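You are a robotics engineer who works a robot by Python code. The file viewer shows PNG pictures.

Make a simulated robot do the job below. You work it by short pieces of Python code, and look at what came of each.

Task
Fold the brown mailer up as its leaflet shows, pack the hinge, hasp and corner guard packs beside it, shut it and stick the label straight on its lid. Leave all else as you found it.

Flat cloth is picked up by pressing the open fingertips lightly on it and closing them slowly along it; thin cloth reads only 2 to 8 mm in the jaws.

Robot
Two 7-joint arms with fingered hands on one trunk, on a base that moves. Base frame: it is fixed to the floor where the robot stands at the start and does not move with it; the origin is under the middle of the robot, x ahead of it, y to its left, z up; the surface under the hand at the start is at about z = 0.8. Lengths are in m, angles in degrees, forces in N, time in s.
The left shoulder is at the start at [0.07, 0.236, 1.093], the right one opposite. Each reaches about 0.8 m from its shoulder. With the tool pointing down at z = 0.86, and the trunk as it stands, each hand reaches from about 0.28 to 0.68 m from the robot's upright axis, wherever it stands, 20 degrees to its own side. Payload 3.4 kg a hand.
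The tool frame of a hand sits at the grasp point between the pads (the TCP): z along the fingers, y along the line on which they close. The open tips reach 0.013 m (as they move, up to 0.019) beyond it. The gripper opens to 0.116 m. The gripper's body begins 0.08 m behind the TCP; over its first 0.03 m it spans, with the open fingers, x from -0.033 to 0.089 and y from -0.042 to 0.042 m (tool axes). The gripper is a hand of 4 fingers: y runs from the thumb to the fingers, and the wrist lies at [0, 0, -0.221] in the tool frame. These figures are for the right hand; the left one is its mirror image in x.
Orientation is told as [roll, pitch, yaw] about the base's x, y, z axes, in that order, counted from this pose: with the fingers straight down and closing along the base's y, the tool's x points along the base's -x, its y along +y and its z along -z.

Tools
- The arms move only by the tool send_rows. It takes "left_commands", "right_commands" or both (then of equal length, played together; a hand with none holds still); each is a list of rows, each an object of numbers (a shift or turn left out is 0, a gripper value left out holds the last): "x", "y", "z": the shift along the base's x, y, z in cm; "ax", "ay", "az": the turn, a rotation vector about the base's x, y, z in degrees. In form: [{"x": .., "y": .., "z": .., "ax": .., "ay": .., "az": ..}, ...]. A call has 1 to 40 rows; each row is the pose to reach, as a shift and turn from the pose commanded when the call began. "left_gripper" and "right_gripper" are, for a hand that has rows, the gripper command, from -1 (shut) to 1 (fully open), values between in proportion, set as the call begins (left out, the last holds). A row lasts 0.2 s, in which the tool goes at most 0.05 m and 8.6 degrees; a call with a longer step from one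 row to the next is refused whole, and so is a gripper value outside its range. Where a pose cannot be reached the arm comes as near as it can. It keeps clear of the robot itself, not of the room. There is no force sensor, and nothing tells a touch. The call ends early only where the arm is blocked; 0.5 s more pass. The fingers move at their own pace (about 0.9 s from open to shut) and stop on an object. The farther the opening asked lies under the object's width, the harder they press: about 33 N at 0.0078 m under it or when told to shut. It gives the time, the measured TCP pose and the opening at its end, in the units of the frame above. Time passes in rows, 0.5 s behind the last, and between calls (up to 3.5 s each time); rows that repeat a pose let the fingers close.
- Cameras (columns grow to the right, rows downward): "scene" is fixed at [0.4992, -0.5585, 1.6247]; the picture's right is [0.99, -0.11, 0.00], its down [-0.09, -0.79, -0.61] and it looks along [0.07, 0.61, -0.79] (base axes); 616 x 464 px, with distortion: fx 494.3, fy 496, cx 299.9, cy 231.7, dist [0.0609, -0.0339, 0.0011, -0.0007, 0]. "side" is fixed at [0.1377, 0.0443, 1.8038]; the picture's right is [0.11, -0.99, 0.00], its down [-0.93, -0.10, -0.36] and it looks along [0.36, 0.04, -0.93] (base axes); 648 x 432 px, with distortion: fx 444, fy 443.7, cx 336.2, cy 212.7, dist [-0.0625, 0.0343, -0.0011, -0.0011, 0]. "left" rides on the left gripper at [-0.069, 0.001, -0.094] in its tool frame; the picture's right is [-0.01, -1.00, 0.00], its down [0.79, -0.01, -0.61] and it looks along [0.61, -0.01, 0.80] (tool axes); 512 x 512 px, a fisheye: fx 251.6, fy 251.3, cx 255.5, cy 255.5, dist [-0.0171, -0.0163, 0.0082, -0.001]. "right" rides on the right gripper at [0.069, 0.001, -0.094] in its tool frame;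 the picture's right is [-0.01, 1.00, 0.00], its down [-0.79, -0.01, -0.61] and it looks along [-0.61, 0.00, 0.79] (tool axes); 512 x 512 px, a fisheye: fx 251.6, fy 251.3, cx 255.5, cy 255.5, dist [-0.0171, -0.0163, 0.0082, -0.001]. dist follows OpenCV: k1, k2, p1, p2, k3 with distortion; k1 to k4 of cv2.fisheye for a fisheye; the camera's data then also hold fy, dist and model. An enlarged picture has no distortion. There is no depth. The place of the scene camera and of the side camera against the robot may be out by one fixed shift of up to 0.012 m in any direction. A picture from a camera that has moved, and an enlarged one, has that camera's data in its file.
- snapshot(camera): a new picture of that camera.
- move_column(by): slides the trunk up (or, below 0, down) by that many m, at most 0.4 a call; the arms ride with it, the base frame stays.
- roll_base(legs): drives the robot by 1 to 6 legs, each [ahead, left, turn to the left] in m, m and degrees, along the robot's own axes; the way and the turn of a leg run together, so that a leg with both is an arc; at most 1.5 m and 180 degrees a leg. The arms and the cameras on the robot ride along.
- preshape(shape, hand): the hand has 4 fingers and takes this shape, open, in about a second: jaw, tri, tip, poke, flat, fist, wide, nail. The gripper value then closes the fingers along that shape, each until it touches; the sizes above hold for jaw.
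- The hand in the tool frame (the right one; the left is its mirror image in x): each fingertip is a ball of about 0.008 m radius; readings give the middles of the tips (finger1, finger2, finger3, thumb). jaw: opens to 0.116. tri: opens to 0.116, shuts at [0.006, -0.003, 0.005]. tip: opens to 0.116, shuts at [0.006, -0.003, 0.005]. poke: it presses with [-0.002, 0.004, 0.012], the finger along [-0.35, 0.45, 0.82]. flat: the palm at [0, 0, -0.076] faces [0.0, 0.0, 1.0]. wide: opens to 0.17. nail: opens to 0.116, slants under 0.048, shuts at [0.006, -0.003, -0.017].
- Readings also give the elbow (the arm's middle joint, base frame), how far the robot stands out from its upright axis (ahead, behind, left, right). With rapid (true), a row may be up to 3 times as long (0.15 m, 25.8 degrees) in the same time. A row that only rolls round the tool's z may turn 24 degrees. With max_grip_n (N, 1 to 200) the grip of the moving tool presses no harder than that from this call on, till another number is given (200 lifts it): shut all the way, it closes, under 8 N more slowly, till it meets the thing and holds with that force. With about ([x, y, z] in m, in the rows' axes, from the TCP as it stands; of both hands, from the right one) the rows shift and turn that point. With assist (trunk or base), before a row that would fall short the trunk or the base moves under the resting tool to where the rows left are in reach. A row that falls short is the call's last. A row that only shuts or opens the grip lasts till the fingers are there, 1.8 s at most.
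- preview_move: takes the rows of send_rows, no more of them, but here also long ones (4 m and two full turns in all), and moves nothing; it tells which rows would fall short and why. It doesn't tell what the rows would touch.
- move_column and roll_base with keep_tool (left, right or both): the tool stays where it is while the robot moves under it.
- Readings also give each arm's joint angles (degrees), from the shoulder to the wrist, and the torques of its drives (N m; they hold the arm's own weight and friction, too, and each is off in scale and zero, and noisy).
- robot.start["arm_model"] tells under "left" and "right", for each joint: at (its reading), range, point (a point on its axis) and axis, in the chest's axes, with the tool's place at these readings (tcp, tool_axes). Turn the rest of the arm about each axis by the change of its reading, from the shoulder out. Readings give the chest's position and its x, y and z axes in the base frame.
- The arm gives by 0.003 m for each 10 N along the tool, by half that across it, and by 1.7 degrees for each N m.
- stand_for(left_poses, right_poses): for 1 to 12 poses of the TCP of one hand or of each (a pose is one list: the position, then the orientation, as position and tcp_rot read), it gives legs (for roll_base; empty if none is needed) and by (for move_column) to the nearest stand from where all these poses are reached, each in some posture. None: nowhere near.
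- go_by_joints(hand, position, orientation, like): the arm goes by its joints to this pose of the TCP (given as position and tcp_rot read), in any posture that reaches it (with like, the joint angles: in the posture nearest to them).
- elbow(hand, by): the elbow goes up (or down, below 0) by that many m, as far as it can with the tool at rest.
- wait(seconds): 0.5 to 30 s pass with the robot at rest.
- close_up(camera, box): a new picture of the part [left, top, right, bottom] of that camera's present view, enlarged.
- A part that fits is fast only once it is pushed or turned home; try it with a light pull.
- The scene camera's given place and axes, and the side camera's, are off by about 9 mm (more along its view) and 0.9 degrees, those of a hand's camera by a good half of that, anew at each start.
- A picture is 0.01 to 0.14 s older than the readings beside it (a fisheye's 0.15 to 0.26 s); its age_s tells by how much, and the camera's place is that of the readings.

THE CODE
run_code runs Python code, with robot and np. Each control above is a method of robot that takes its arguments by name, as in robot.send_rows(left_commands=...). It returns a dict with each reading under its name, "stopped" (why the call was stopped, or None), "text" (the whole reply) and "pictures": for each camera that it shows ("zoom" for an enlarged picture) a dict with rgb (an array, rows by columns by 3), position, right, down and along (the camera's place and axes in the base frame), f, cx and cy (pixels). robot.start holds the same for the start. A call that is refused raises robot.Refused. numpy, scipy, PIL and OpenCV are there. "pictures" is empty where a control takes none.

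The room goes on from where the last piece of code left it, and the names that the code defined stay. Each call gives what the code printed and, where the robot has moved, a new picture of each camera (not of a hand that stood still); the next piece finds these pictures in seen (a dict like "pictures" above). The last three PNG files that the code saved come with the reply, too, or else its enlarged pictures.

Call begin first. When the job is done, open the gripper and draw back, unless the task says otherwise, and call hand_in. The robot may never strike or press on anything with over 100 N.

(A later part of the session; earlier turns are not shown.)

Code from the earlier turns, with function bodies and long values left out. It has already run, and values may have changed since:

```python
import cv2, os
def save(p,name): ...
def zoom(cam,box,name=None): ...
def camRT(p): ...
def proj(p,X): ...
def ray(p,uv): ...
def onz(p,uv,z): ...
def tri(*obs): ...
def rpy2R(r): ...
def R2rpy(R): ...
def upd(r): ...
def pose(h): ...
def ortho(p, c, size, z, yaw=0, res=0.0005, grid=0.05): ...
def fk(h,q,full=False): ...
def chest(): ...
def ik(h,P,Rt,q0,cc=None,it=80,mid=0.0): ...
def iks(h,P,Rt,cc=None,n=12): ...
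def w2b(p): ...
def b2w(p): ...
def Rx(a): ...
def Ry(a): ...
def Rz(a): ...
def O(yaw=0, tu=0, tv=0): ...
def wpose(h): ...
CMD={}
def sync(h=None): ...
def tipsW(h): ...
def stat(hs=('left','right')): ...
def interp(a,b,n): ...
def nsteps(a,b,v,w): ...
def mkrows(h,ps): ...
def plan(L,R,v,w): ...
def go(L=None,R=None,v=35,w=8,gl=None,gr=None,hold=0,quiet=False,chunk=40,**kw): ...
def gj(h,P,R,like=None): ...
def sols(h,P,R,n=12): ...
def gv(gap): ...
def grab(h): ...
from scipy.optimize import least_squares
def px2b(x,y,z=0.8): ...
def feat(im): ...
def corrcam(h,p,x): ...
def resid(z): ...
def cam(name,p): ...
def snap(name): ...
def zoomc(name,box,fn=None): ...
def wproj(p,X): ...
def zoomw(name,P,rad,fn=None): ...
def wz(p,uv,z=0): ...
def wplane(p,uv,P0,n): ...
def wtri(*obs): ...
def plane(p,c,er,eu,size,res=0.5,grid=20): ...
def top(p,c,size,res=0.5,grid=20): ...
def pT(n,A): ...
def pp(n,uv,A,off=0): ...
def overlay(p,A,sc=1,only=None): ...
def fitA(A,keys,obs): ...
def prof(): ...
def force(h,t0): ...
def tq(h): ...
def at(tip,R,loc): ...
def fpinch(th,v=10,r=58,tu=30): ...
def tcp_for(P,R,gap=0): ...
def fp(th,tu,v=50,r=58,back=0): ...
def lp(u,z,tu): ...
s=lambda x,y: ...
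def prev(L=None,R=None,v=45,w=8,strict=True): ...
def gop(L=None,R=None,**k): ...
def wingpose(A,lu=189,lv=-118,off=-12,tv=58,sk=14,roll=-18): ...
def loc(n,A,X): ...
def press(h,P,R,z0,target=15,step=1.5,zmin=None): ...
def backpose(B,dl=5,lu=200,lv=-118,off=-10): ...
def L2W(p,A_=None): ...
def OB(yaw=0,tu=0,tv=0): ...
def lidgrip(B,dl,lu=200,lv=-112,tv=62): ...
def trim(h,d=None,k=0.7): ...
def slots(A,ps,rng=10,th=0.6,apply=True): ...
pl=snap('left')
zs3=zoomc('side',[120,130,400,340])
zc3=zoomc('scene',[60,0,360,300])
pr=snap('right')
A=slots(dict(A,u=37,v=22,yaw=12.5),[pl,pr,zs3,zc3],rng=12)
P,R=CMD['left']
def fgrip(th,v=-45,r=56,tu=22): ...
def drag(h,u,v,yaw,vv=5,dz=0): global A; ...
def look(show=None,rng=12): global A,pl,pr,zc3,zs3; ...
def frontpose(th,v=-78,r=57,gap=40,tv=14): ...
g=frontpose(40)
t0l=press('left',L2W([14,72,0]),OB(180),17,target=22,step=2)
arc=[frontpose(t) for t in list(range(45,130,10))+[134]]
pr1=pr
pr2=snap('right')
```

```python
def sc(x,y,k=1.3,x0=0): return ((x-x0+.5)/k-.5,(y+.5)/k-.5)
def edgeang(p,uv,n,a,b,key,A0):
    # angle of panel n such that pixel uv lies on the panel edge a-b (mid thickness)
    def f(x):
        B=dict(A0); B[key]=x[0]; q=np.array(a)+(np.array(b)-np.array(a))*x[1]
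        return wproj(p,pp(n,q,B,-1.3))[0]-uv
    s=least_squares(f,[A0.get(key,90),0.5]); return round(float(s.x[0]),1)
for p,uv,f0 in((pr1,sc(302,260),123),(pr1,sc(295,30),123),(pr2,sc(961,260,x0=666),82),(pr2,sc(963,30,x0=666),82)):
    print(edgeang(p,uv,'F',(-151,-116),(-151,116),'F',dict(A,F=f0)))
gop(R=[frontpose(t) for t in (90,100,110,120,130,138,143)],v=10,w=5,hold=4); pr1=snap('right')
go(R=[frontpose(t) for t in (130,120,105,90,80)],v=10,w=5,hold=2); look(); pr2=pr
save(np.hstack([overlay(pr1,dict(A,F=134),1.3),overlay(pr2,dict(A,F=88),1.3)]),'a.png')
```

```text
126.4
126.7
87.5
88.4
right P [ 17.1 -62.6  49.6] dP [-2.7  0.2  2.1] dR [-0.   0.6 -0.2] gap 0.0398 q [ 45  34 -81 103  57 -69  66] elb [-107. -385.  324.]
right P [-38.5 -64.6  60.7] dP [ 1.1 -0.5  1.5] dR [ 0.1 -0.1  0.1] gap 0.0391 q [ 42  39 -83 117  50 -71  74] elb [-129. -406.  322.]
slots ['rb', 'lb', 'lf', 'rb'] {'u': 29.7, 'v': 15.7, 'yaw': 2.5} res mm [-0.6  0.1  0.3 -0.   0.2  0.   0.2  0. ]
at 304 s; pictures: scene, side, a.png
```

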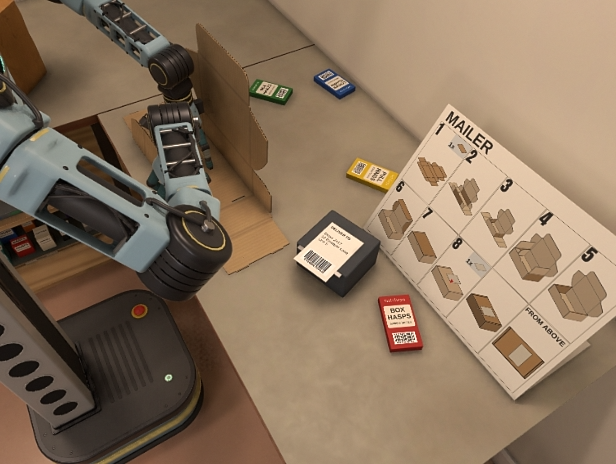

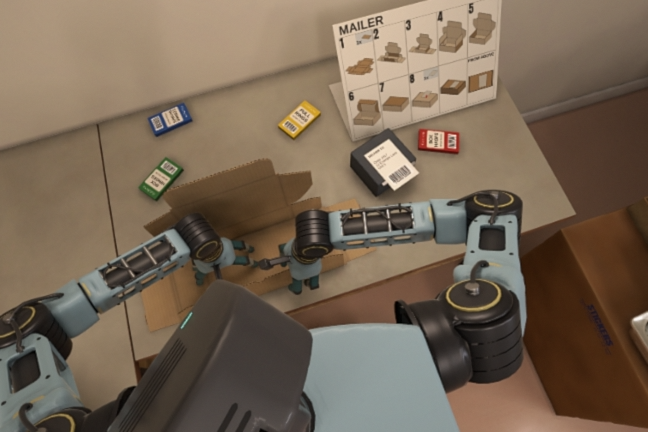

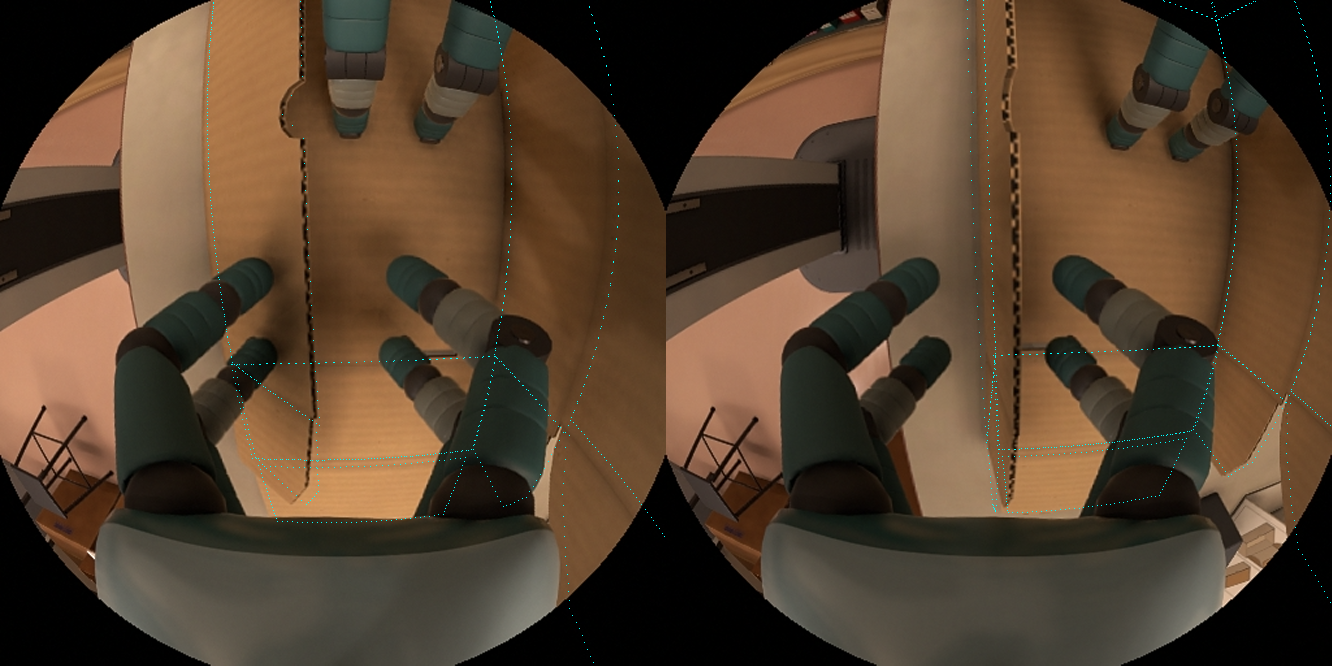

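```python
for p,uv,f0 in((pr1,sc(307,260),133),(pr1,sc(302,30),133),(pr2,sc(1016,260,x0=666),96),(pr2,sc(1010,30,x0=666),96)):
    print(edgeang(p,uv,'F',(-151,-116),(-151,116),'F',dict(A,F=f0)))
def frontin(th,v=-78,r=57,gap=40,tv=14):
    tip=pp('F',(-76-r,v),dict(A,F=th),off=8)
    return at(tip,OB(-90,float(np.interp(th,[40,90],[12,0])),tv),(0,(gap/2+8),5))
ims=[]
for tgt in (62,55):
    gop(R=[frontin(t) for t in (95,85,75,tgt)],v=8,w=4,hold=3,quiet=True); p1=snap('right')
    go(R=frontpose(80),v=8,w=4,hold=3,quiet=True); p2=snap('right'); ims+=[overlay(p2,dict(A,F=90),1.3)]
    break
save(np.hstack([overlay(p1,dict(A,F=62),1.3)]+ims),'a.png')
```

```text
134.5
135.4
98.1
98.6
at 310 s; pictures: scene, right, side, a.png
```

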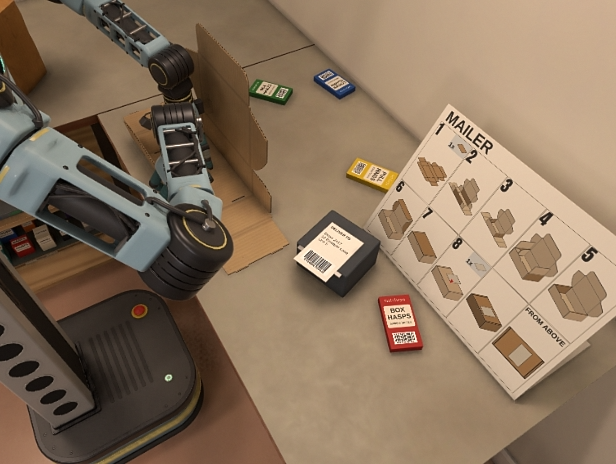

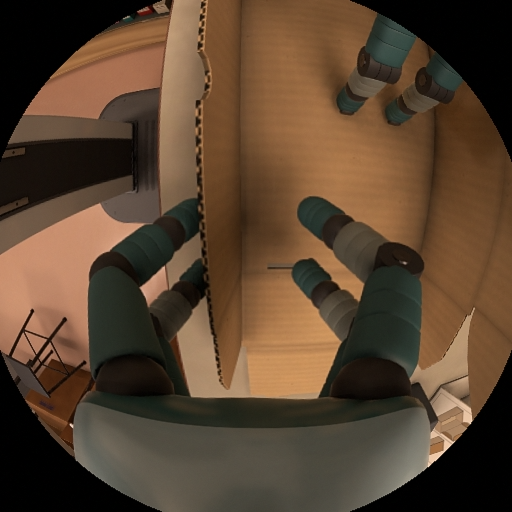

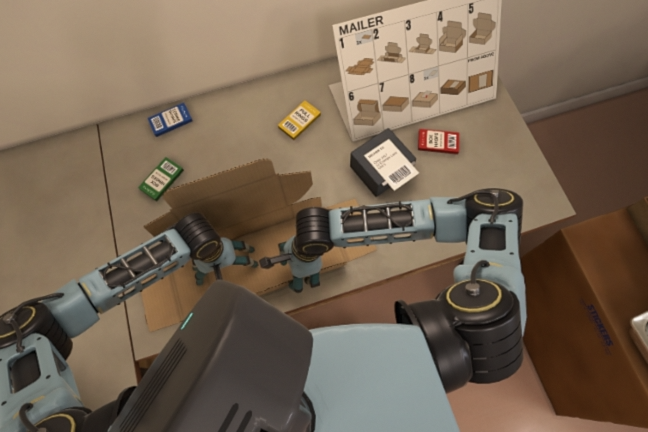

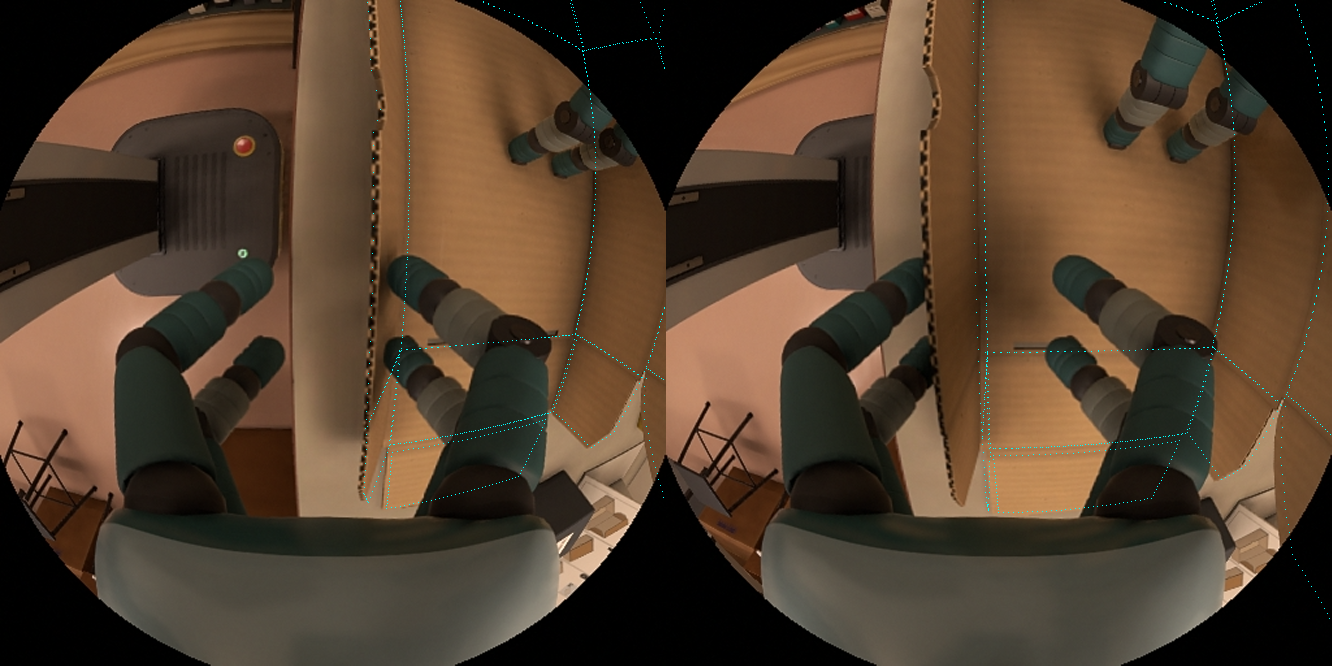

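```python
go(R=frontpose(62),v=8,w=4,hold=3,quiet=True); p1=snap('right')
gop(R=[frontpose(t) for t in (75,90,100,110,120,128,134)],v=10,w=5,hold=4); pr1=snap('right')
go(R=[frontpose(t) for t in (120,105,90,80)],v=10,w=5,hold=2); look(); pr2=pr
save(np.hstack([overlay(pr1,dict(A,F=128),1.3),overlay(pr2,dict(A,F=90),1.3)]),'a.png'); save(overlay(p1,dict(A,F=70),1),'b.png')
```

```text
right P [ 15.9 -62.   54.3] dP [-1.3  2.1  1.2] dR [ 0.3  0.  -0.1] gap 0.0397 q [ 46  35 -81 105  57 -70  65] elb [-107. -388.  324.]
right P [-34.1 -66.4  59.2] dP [ 0.9 -0.   0. ] dR [ 0.4 -0.2  0.1] gap 0.04 q [ 43  40 -84 116  51 -70  72] elb [-127. -406.  326.]
slots ['rb', 'lb', 'lf', 'rb'] {'u': 29.9, 'v': 15.4, 'yaw': 2.5} res mm [-0.4  0.1  0.2 -0.3  0.2  0.2  0.3  0.1]
at 317 s; pictures: scene, side, a.png, b.png
```

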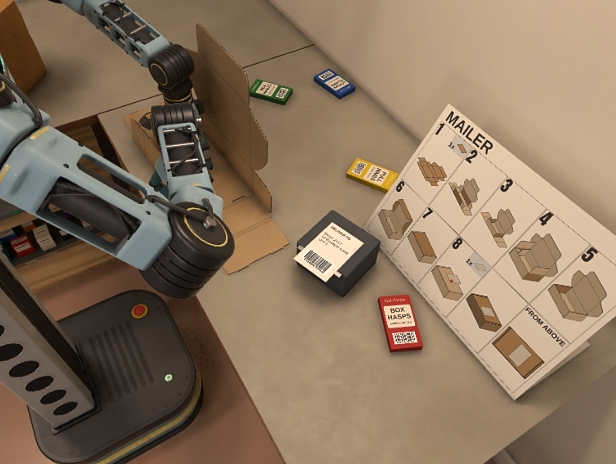

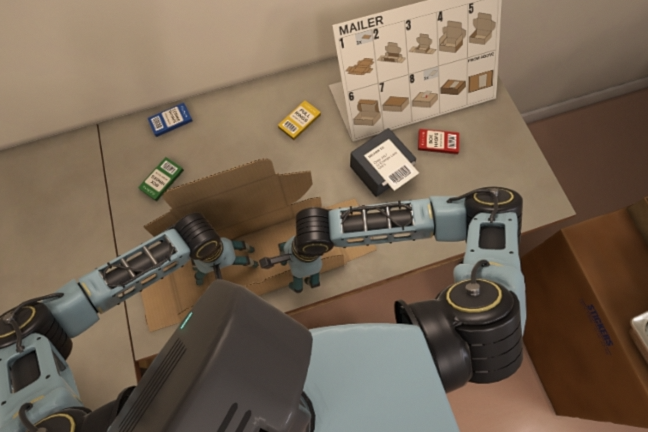

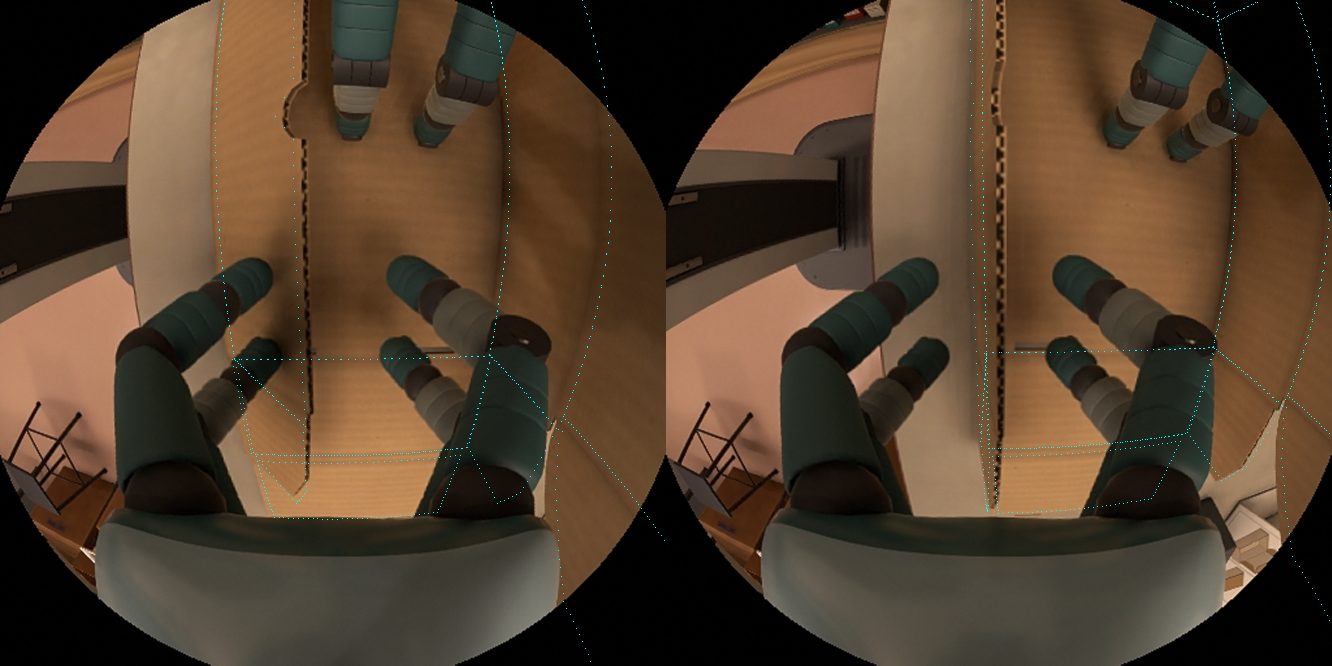

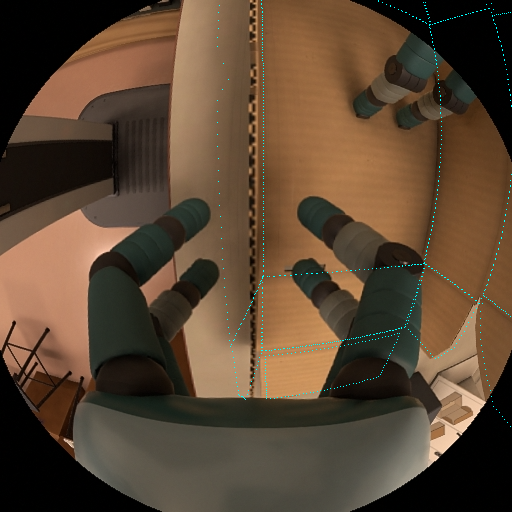

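```python
print(edgeang(p1,(254,200),'F',(-151,-116),(-151,116),'F',dict(A,F=78)),edgeang(pr1,sc(307,260),'F',(-151,-116),(-151,116),'F',dict(A,F=130)),edgeang(pr2,sc(1001,260,x0=666),'F',(-151,-116),(-151,116),'F',dict(A,F=96)))
def autoF(p,lo=70,hi=110,vs=(-60,-20)):
    # the corrugated top edge is the strongest dark/bright alternation along v
    best=[]
    for th in np.arange(lo,hi,0.5):
        X=pp('F',np.c_[np.full(120,-151),np.linspace(vs[0],vs[1],120)],dict(A,F=th),-1.3); uv=wproj(p,X).astype(np.float32)
        g=cv2.remap(p['rgb'][...,0],uv[None,:,0],uv[None,:,1],cv2.INTER_LINEAR)[0].astype(float); best.append((np.abs(g[6:]-g[:-6]).mean(),th))
    return max(best)
print(autoF(pr2))
gop(R=[frontin(t) for t in (95,85,78)],v=8,w=4,hold=3,quiet=True); print(autoF(snap('right'),60,100))
go(R=frontpose(76),v=8,w=4,hold=3,quiet=True); print(autoF(snap('right')))
```

```text
80.5 132.3 97.2
(np.float64(56.79824561403509), np.float64(96.5))
(np.float64(57.90350877192982), np.float64(77.5))
(np.float64(56.04385964912281), np.float64(85.0))
at 321 s; pictures: scene, right, side
```

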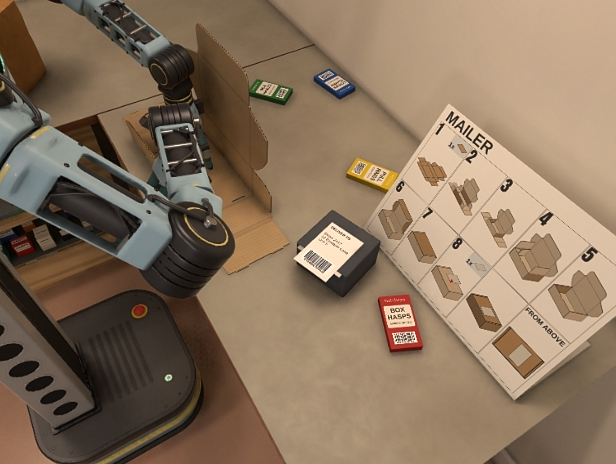

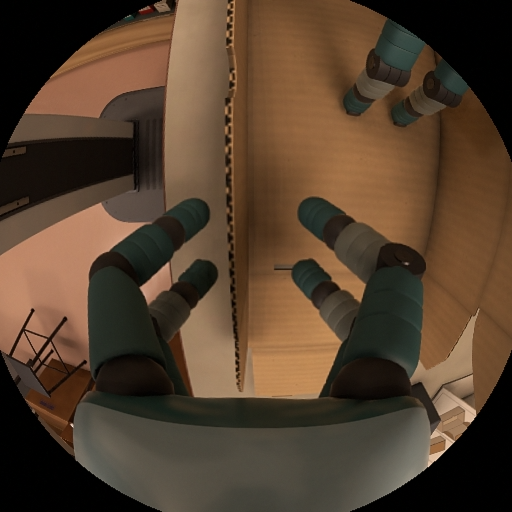

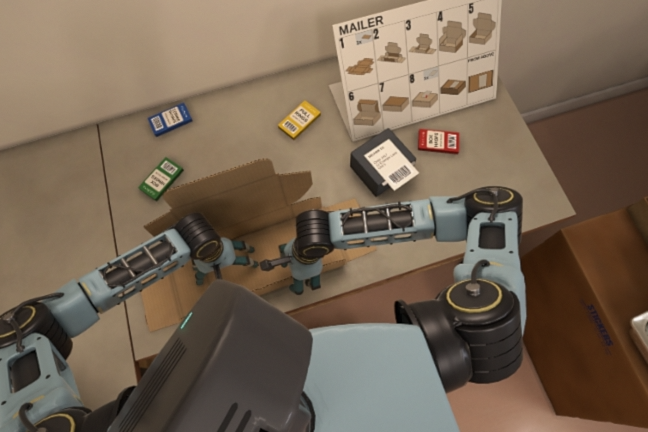

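```python
go(R=[frontpose(t) for t in (84,91)],v=5,w=4,hold=3,quiet=True); print(autoF(snap('right')))
go(R=frontpose(76),v=8,w=4,hold=3,quiet=True); print(autoF(snap('right')))
P,R=CMD['right']; go(R=(P+[0,0,45],R),v=12)
```

```text
(np.float64(45.00877192982456), np.float64(90.0))
(np.float64(56.18421052631579), np.float64(89.5))
right P [-37.7 -66.6 103.9] dP [0.9 0.2 1.3] dR [ 0.2 -0.1  0.2] gap 0.0406 q [ 46  41 -81 122  55 -76  75] elb [-120. -413.  341.]
at 326 s; pictures: scene, right, side
```

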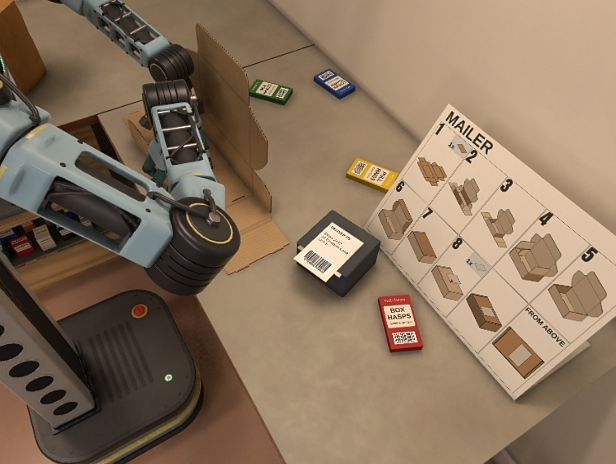

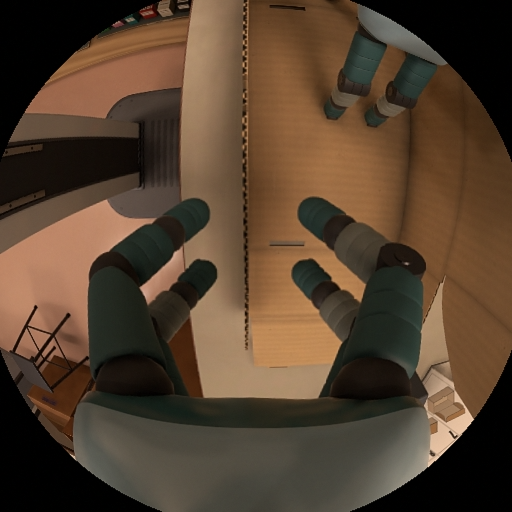

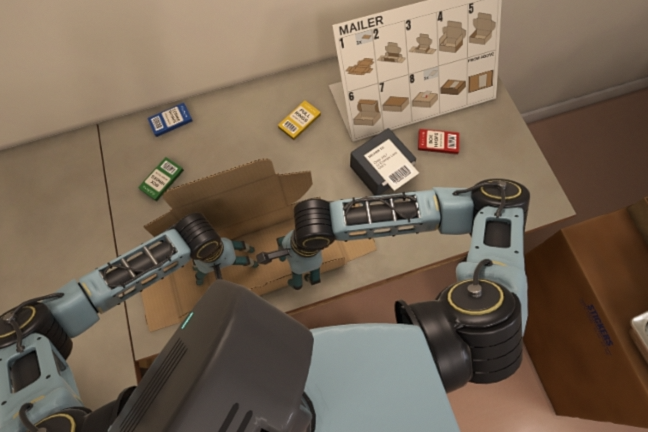

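```python
A['F']=89.5
def bear(e,s=-1,back=0,B=None,tv=56,gap=30):
    # s=-1 right ear / right hand, s=+1 left ear / left hand
    n='Ber' if s<0 else 'Bel'; r=float(np.interp(e,[0,45,140],[38,50,52]))
    tip=pp(n,(76+52,s*(116.5+r)),dict(A,**{n:e,'B':B or 89}),off=-10.5)
    sk=float(np.interp(e,[0,70,135],[0,0,20]))
    if s<0: R=Rz(A['yaw']-sk)@O(-90,0,tv); l=(19,gap/2+8,5)
    else: R=Rz(A['yaw']+sk)@O(270,0,-tv); l=(-19,gap/2+8,5)
    P,R=at(tip,R,l); return (P-back*R[:,2],R)
g=bear(-6,B=87); pre=bear(-6,B=87,back=75); print(g[0],pre[0])
app=[([-10,-150,140],OB(-90,0,35)),([40,-215,120],pre[1]),pre]
arc=[bear(e) for e in range(0,131,10)]
prev(R=app+[g]+arc)
go(R=app,gr=gv(30),v=25,hold=1); pr=snap('right'); save(overlay(pr,A,1.3),'a.png'); print(loc('base',A,tipsW('right')))
```

```text
[ 107.276  -149.3458   38.2186] [ 109.9882 -211.4645   80.1581]
right P [ 109.7 -210.1   79.3] dP [-0.3  1.4 -0.9] dR [ 0.1 -0.1  0.2] gap 0.0293 q [ 39  49 -64  68 128 -66 -15] elb [-147. -444.  346.]
[[  93.5 -213.8   92.9]
 [  92.9 -235.2   60.2]
 [  47.  -235.8   61.2]
 [  46.6 -214.5   92. ]]
at 329 s; pictures: scene, right, side, a.png
```

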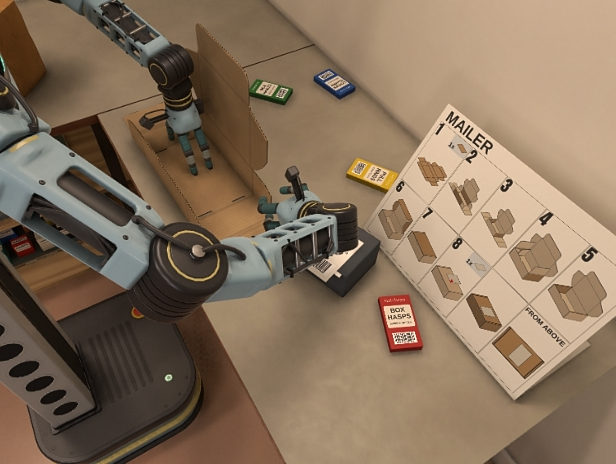

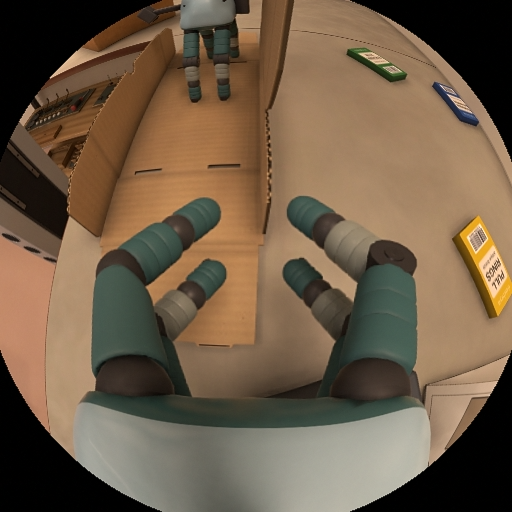

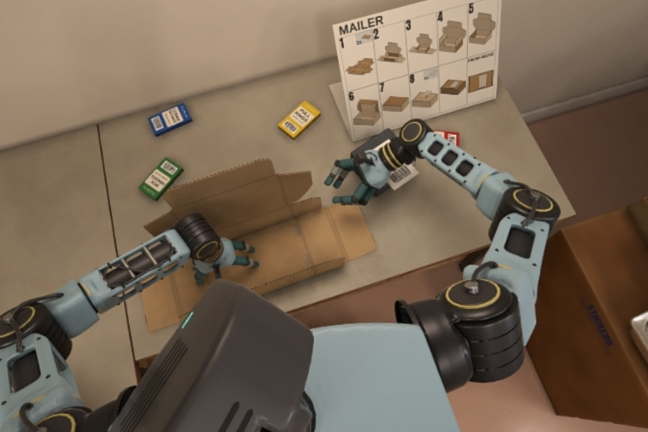

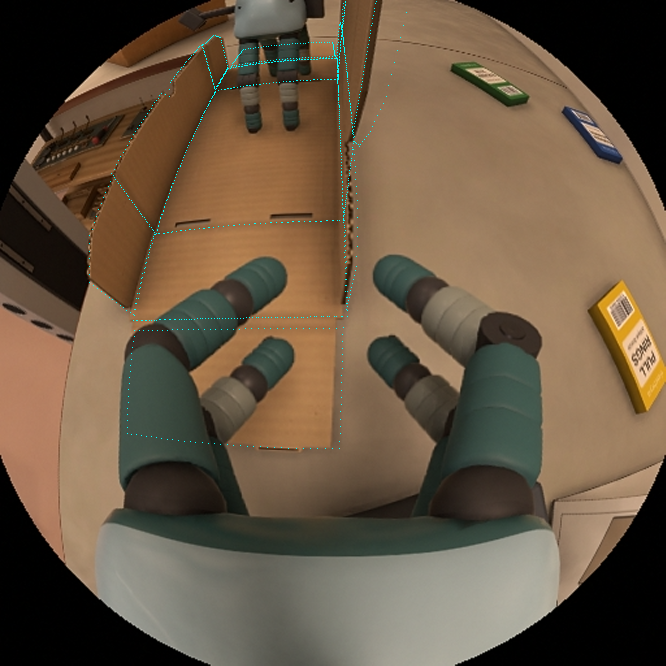

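```python
A=slots(A,[pr,snap('left')])
go(R=bear(-6,B=87),v=12,hold=1,quiet=True); ims=[]
go(R=[bear(e) for e in range(0,46,9)],v=8,hold=1,quiet=True); ims.append(snap('right')['rgb'])
go(R=[bear(e) for e in range(54,91,9)],v=8,hold=1); ims.append(snap('right')['rgb'])
save(np.hstack(ims),'a.png')
```

```text
slots ['rb', 'rf', 'rb', 'lb', 'lf'] {'u': 28.3, 'v': 17.5, 'yaw': 2.2} res mm [ 0.3  0.4  1.3  1.1 -1.5 -0.6  0.5 -0.3  1.3  0.2]
right P [  36.6 -120.4   39.1] dP [ 1.4  1.1 -0.8] dR [ 0.6 -0.2  0.1] gap 0.0315 q [ 27  52 -68  89 123 -40  -7] elb [-187. -449.  326.]
at 337 s; pictures: scene, right, side, a.png
```

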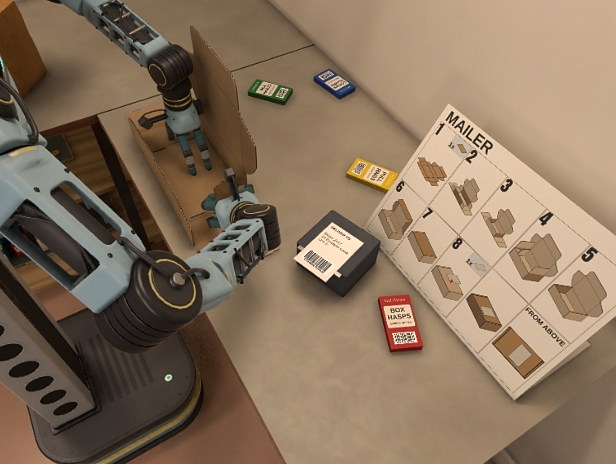

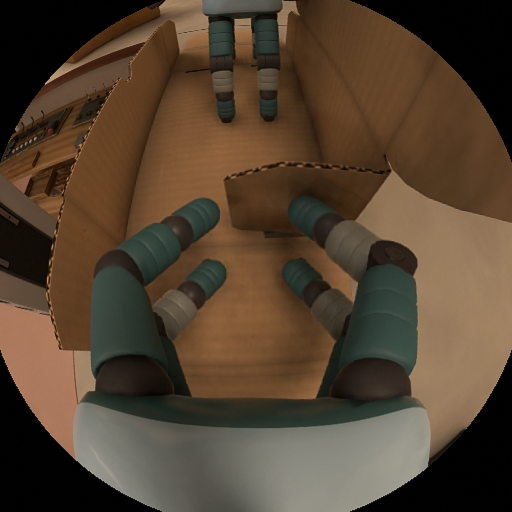

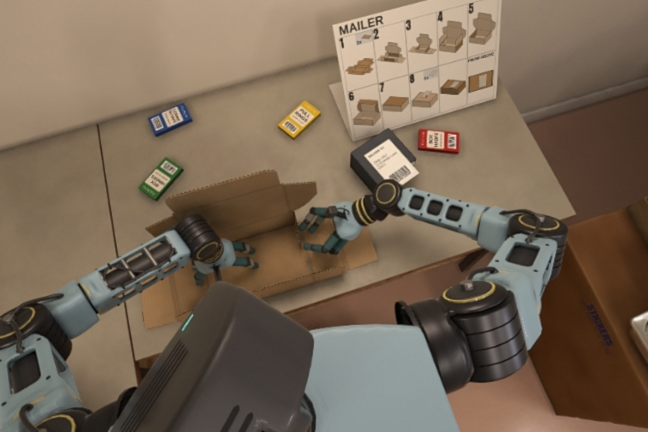

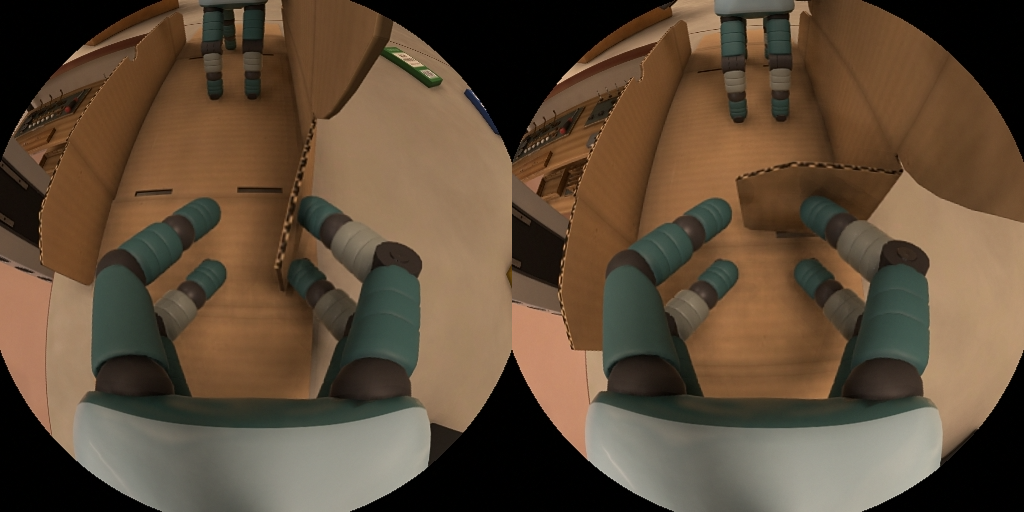

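```python
pr=snap('right'); A1=slots(A,[pr,snap('left')])
fitA(dict(A,Ber=90),['B','Ber'],[(pr,(389,171),'Ber',(149,-116.5)),(pr,(225,180),'Ber',(133,-189)),(pr,(236,226),'Ber',(79,-189))])
def edgescore(p,n,a,b,A_,N=100):
    q=np.linspace(a,b,N); X=pp(n,q,A_,-1.3); uv=wproj(p,X).astype(np.float32)
    g=cv2.remap(p['rgb'][...,0],uv[None,:,0],uv[None,:,1],cv2.INTER_LINEAR)[0].astype(float); L=np.linalg.norm(np.array(b)-a); k=max(1,int(round(2.2/(L/N))))
    return np.minimum(np.abs(g[k:]-g[:-k]),60).mean()
def autoEar(p,n,elo=40,ehi=140,wlo=78,whi=100):
    s=1 if n[2]=='l' else -1; f=1 if n[0]=='B' else -1; w=n[0]; best=[]
    for wa in np.arange(wlo,whi+.1,2):
        for e in np.arange(elo,ehi,1.0):
            best.append((edgescore(p,n,(f*149,s*120),(f*146,s*163),dict(A,**{w:wa,n:e}),50),float(wa),float(e)))
    b=max(best); return round(float(b[0]),1),b[1],b[2]
print(autoEar(pr,'Ber'))
go(R=[bear(e) for e in (99,108,116,122)],v=8,hold=4); pr1=snap('right'); print(autoEar(pr1,'Ber'))
go(R=[bear(e) for e in (110,98,86,74,66)],v=8,hold=2); pr2=snap('right'); b=autoEar(pr2,'Ber'); print(b)
save(np.hstack([overlay(pr1,dict(A,Ber=122),1.3),overlay(pr2,dict(A,B=b[1],Ber=b[2]),1.3)]),'a.png')
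```

```text
slots ['lf', 'lb', 'lf'] {'u': 18.7, 'v': 17.8, 'yaw': -1.7} res mm [ 2.7  1.9  0.  -1.8  0.7 -1.1]
{'B': 99.5, 'Ber': 102.6} res mm [ 1.6  0.8  8.6  2.9 15.9  1.2]
(41.9, 100.0, 108.0)
right P [ 34.9 -87.5  41.8] dP [1.2 0.8 1.9] dR [ 0.4 -0.1 -0.1] gap 0.0312 q [ 26  52 -73  97 115 -23   8] elb [-191. -453.  323.]
(22.4, 96.0, 137.0)
right P [  47.1 -142.3   39.6] dP [ 0.5  1.  -0.2] dR [ 0.5 -0.2 -0.2] gap 0.0314 q [ 30  50 -67  81 124 -50 -12] elb [-177. -443.  323.]
(38.4, 100.0, 109.0)
at 343 s; pictures: scene, right, side, a.png
```

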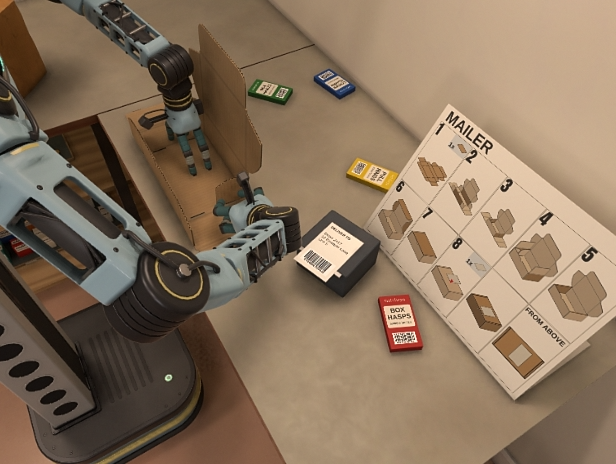

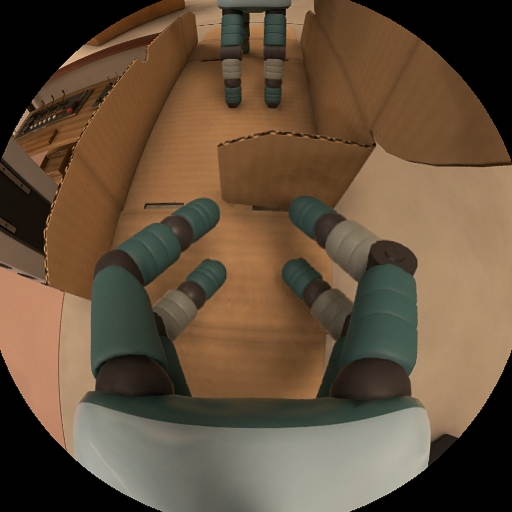

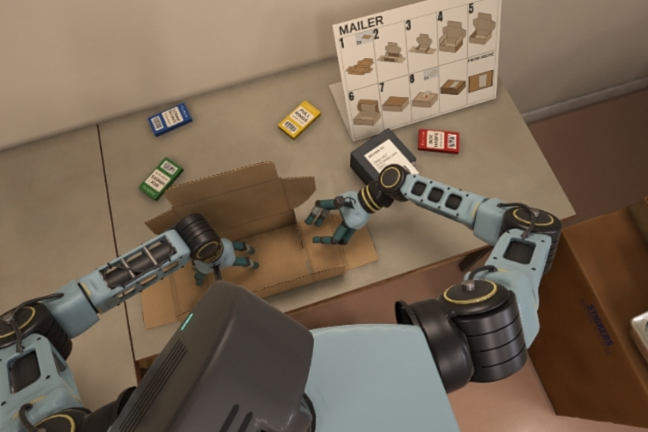

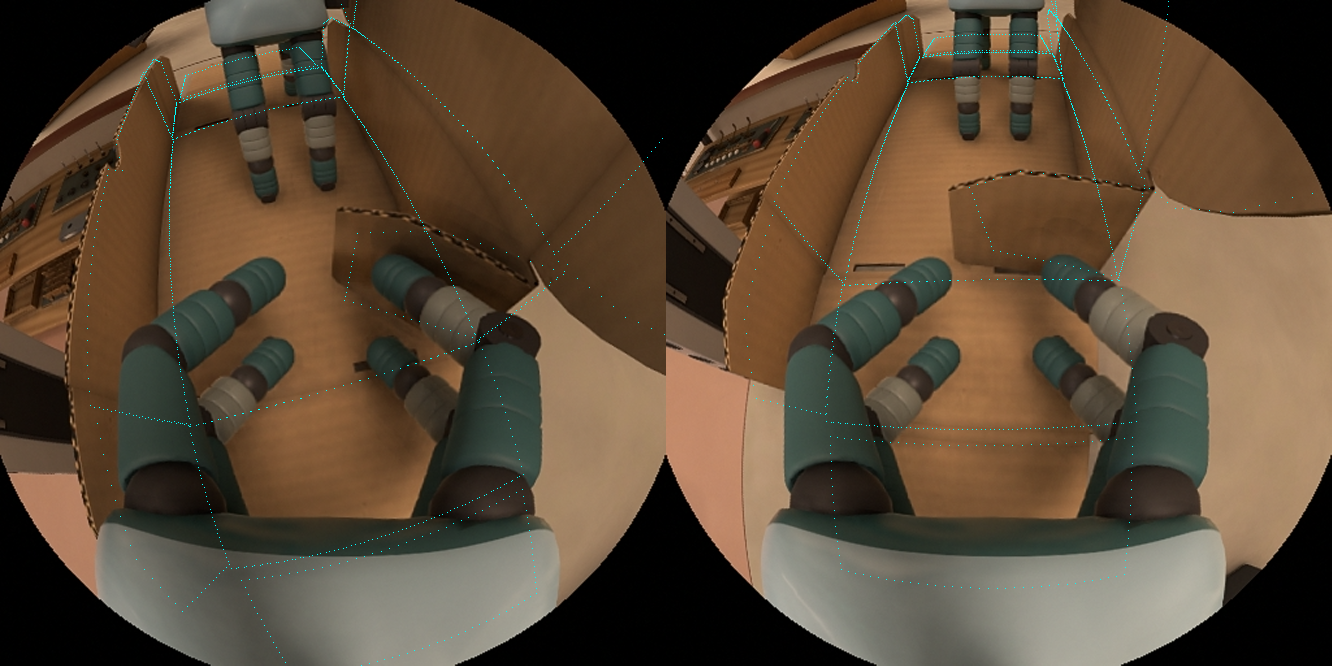

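```python
print(force('left',t0l),tipsW('left').round(1)); stat('left')
A.update(u=22,yaw=-1); look()
A=fitA(dict(A,Ber=95),['B','Ber'],[(pr,(373,145),'Ber',(149,-116.5)),(pr,(218,145),'Ber',(133,-189)),(pr,(223,199),'Ber',(79,-189))])
print(autoEar(pr,'Ber'))
save(np.hstack([overlay(pr,A,1.3)[:648],cv2.resize(overlay(zoomw('side',L2W([20,-110,30]),90),A,1),None,fx=1.5,fy=1.5)[:648,150:800]]),'a.png')
```

```text
[-2.9563  0.9443 24.108 ] [[ 20.6  22.9   8.8]
 [ 59.7  22.1  10.3]
 [ 60.6 154.    8.7]
 [ 22.5 154.5   8.8]]
left P [40.7 88.6 13.8] dP [ 2.  -0.9 10.8] dR [-0.  -0.1 -0.7] gap 0.1154 q [ 51  34 -90  96  54 -73 -22] elb [-86. 345. 338.]
slots ['rb', 'lb', 'lf', 'rf', 'lf'] {'u': 21.2, 'v': 19.2, 'yaw': -1.0} res mm [-1.3  0.5  0.6  0.2  0.6  0.8  0.1 -0.2 -0.3  1.1]
{'B': 87.8, 'Ber': 95.0} res mm [-0.1  1.   0.1 -0.2  1.5  0.5]
(41.9, 90.0, 98.0)
at 343 s; pictures: a.png
```

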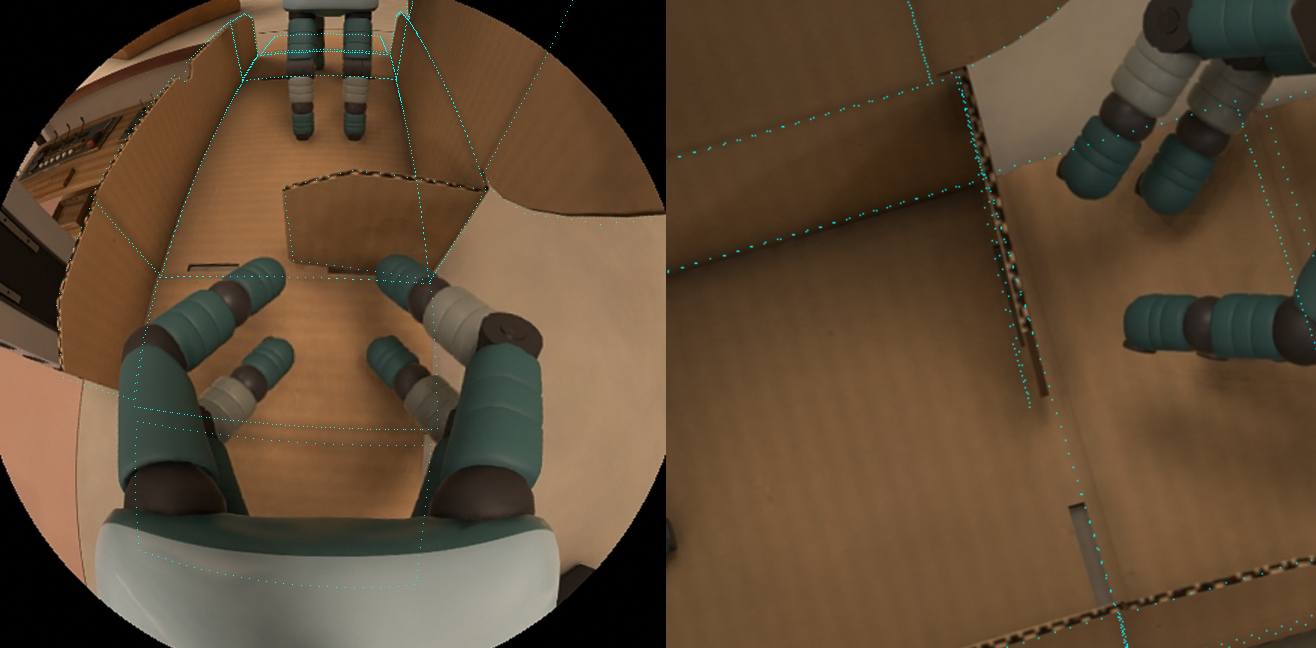

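```python
def fear(e,s=-1,up=0,r=47,z=55,lean=10,F=None):
    n='Fer' if s<0 else 'Fel'; Ak=dict(A,**{n:e,'F':F or 90})
    P=pp(n,(-76-z,s*(116.5+r)),Ak,off=-1.3)
    R=Rz(A['yaw']+e)@O(-90,0,lean) if s<0 else Rz(A['yaw']-e)@O(270,0,-lean)
    P,R=at(P,R,(0,0,5)); return (P+[0,0,up],R)
P,R=CMD['right']
app=[(P-45*R[:,2]+[0,0,25],R),(fear(0,up=85)[0]+[15,-20,0],OB(-90,0,25)),fear(0,up=45),fear(0)]
prev(R=app+[fear(e) for e in range(10,131,10)])
go(R=app[:-1],v=20,hold=1); go(R=app[-1],v=10,hold=1); pr=snap('right'); print(loc('Fer',dict(A,Fer=0),tipsW('right')))
save(overlay(pr,A,1.3),'a.png')
```

```text
right P [ -58.1 -142.1  105. ] dP [0.8 1.7 0.1] dR [-0.  -0.2  0.1] gap 0.0314 q [ 45  56 -82 132  54 -75  76] elb [-157. -470.  372.]
right P [ -58.2 -141.5   59.3] dP [ 0.7  2.3 -0.6] dR [-0.  -0.2  0.1] gap 0.0314 q [ 41  54 -85 125  49 -69  74] elb [-162. -460.  356.]
[[-133.5 -142.5   24.1]
 [-127.4 -179.9   22.1]
 [-127.9 -179.9  -23. ]
 [-134.7 -144.   -23. ]]
at 347 s; pictures: scene, right, side, a.png
```

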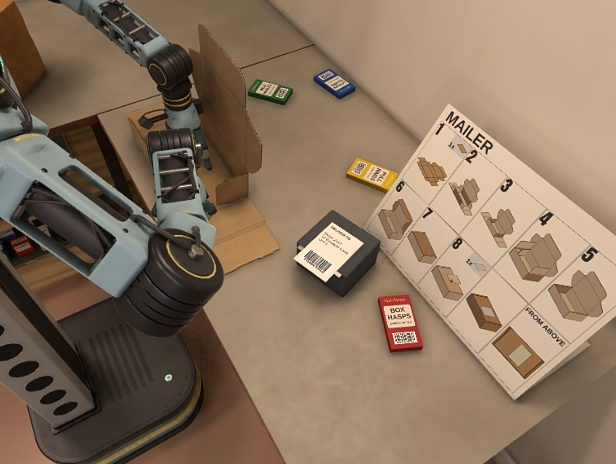

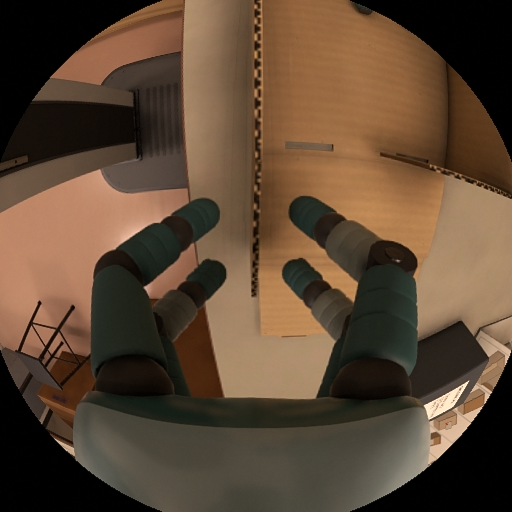

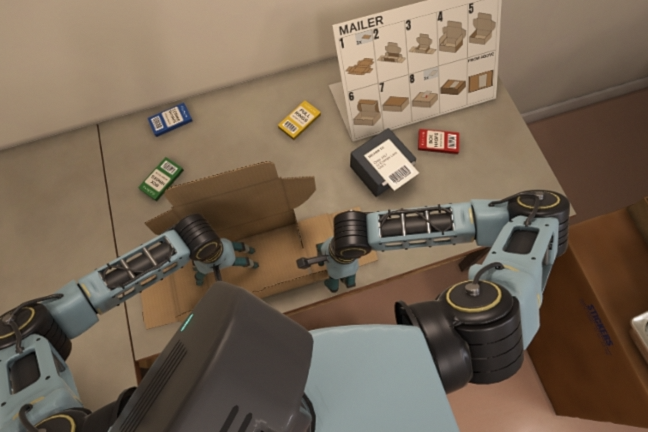

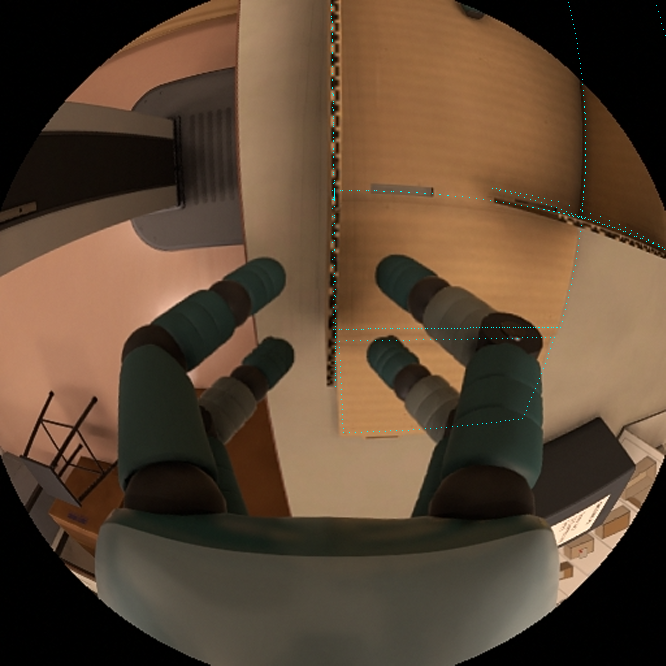

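```python
go(gr=gv(4),hold=4)
go(R=[fear(e) for e in range(6,91,6)],v=10,w=6,hold=1); pr0=snap('right')
go(R=[fear(e) for e in list(range(96,127,6))+[131]],v=10,w=6,hold=3); pr1=snap('right'); print(autoEar(pr1,'Fer'))
go(R=[fear(e) for e in range(125,91,-6)],v=10,w=6,hold=1,quiet=True); go(gr=gv(26),hold=4); pr2=snap('right'); b=autoEar(pr2,'Fer'); print(b)
save(np.hstack([overlay(pr1,dict(A,Fer=128),1.3),overlay(pr2,dict(A,Fer=90),1.3)]),'a.png')
```

```text
right P [ -57.9 -141.6   59.1] dP [ 1.   2.2 -0.8] dR [-0.  -0.2  0.1] gap 0.0063 q [ 41  54 -85 126  49 -69  74] elb [-162. -460.  356.]
right P [ -8.9 -98.3  59.4] dP [ 0.1 -0.2 -0.5] dR [0.3 0.2 0.2] gap 0.0063 q [ 58  32 -93 102  69 -80 -17] elb [ -75. -374.  360.]
right P [-20.  -68.5  59. ] dP [-0.6 -2.3 -0.9] dR [ 0.2  0.4 -0.4] gap 0.0064 q [  63   22 -100   99   69  -83  -48] elb [ -49. -325.  366.]
(32.0, 94.0, 128.0)
right P [ -8.5 -92.4  61. ] dP [0.5 1.5 1.1] dR [0.2 0.1 0.3] gap 0.0252 q [ 60  30 -94 101  70 -80 -21] elb [ -68. -365.  362.]
(26.6, 80.0, 84.0)
at 366 s; pictures: scene, right, side, a.png
```

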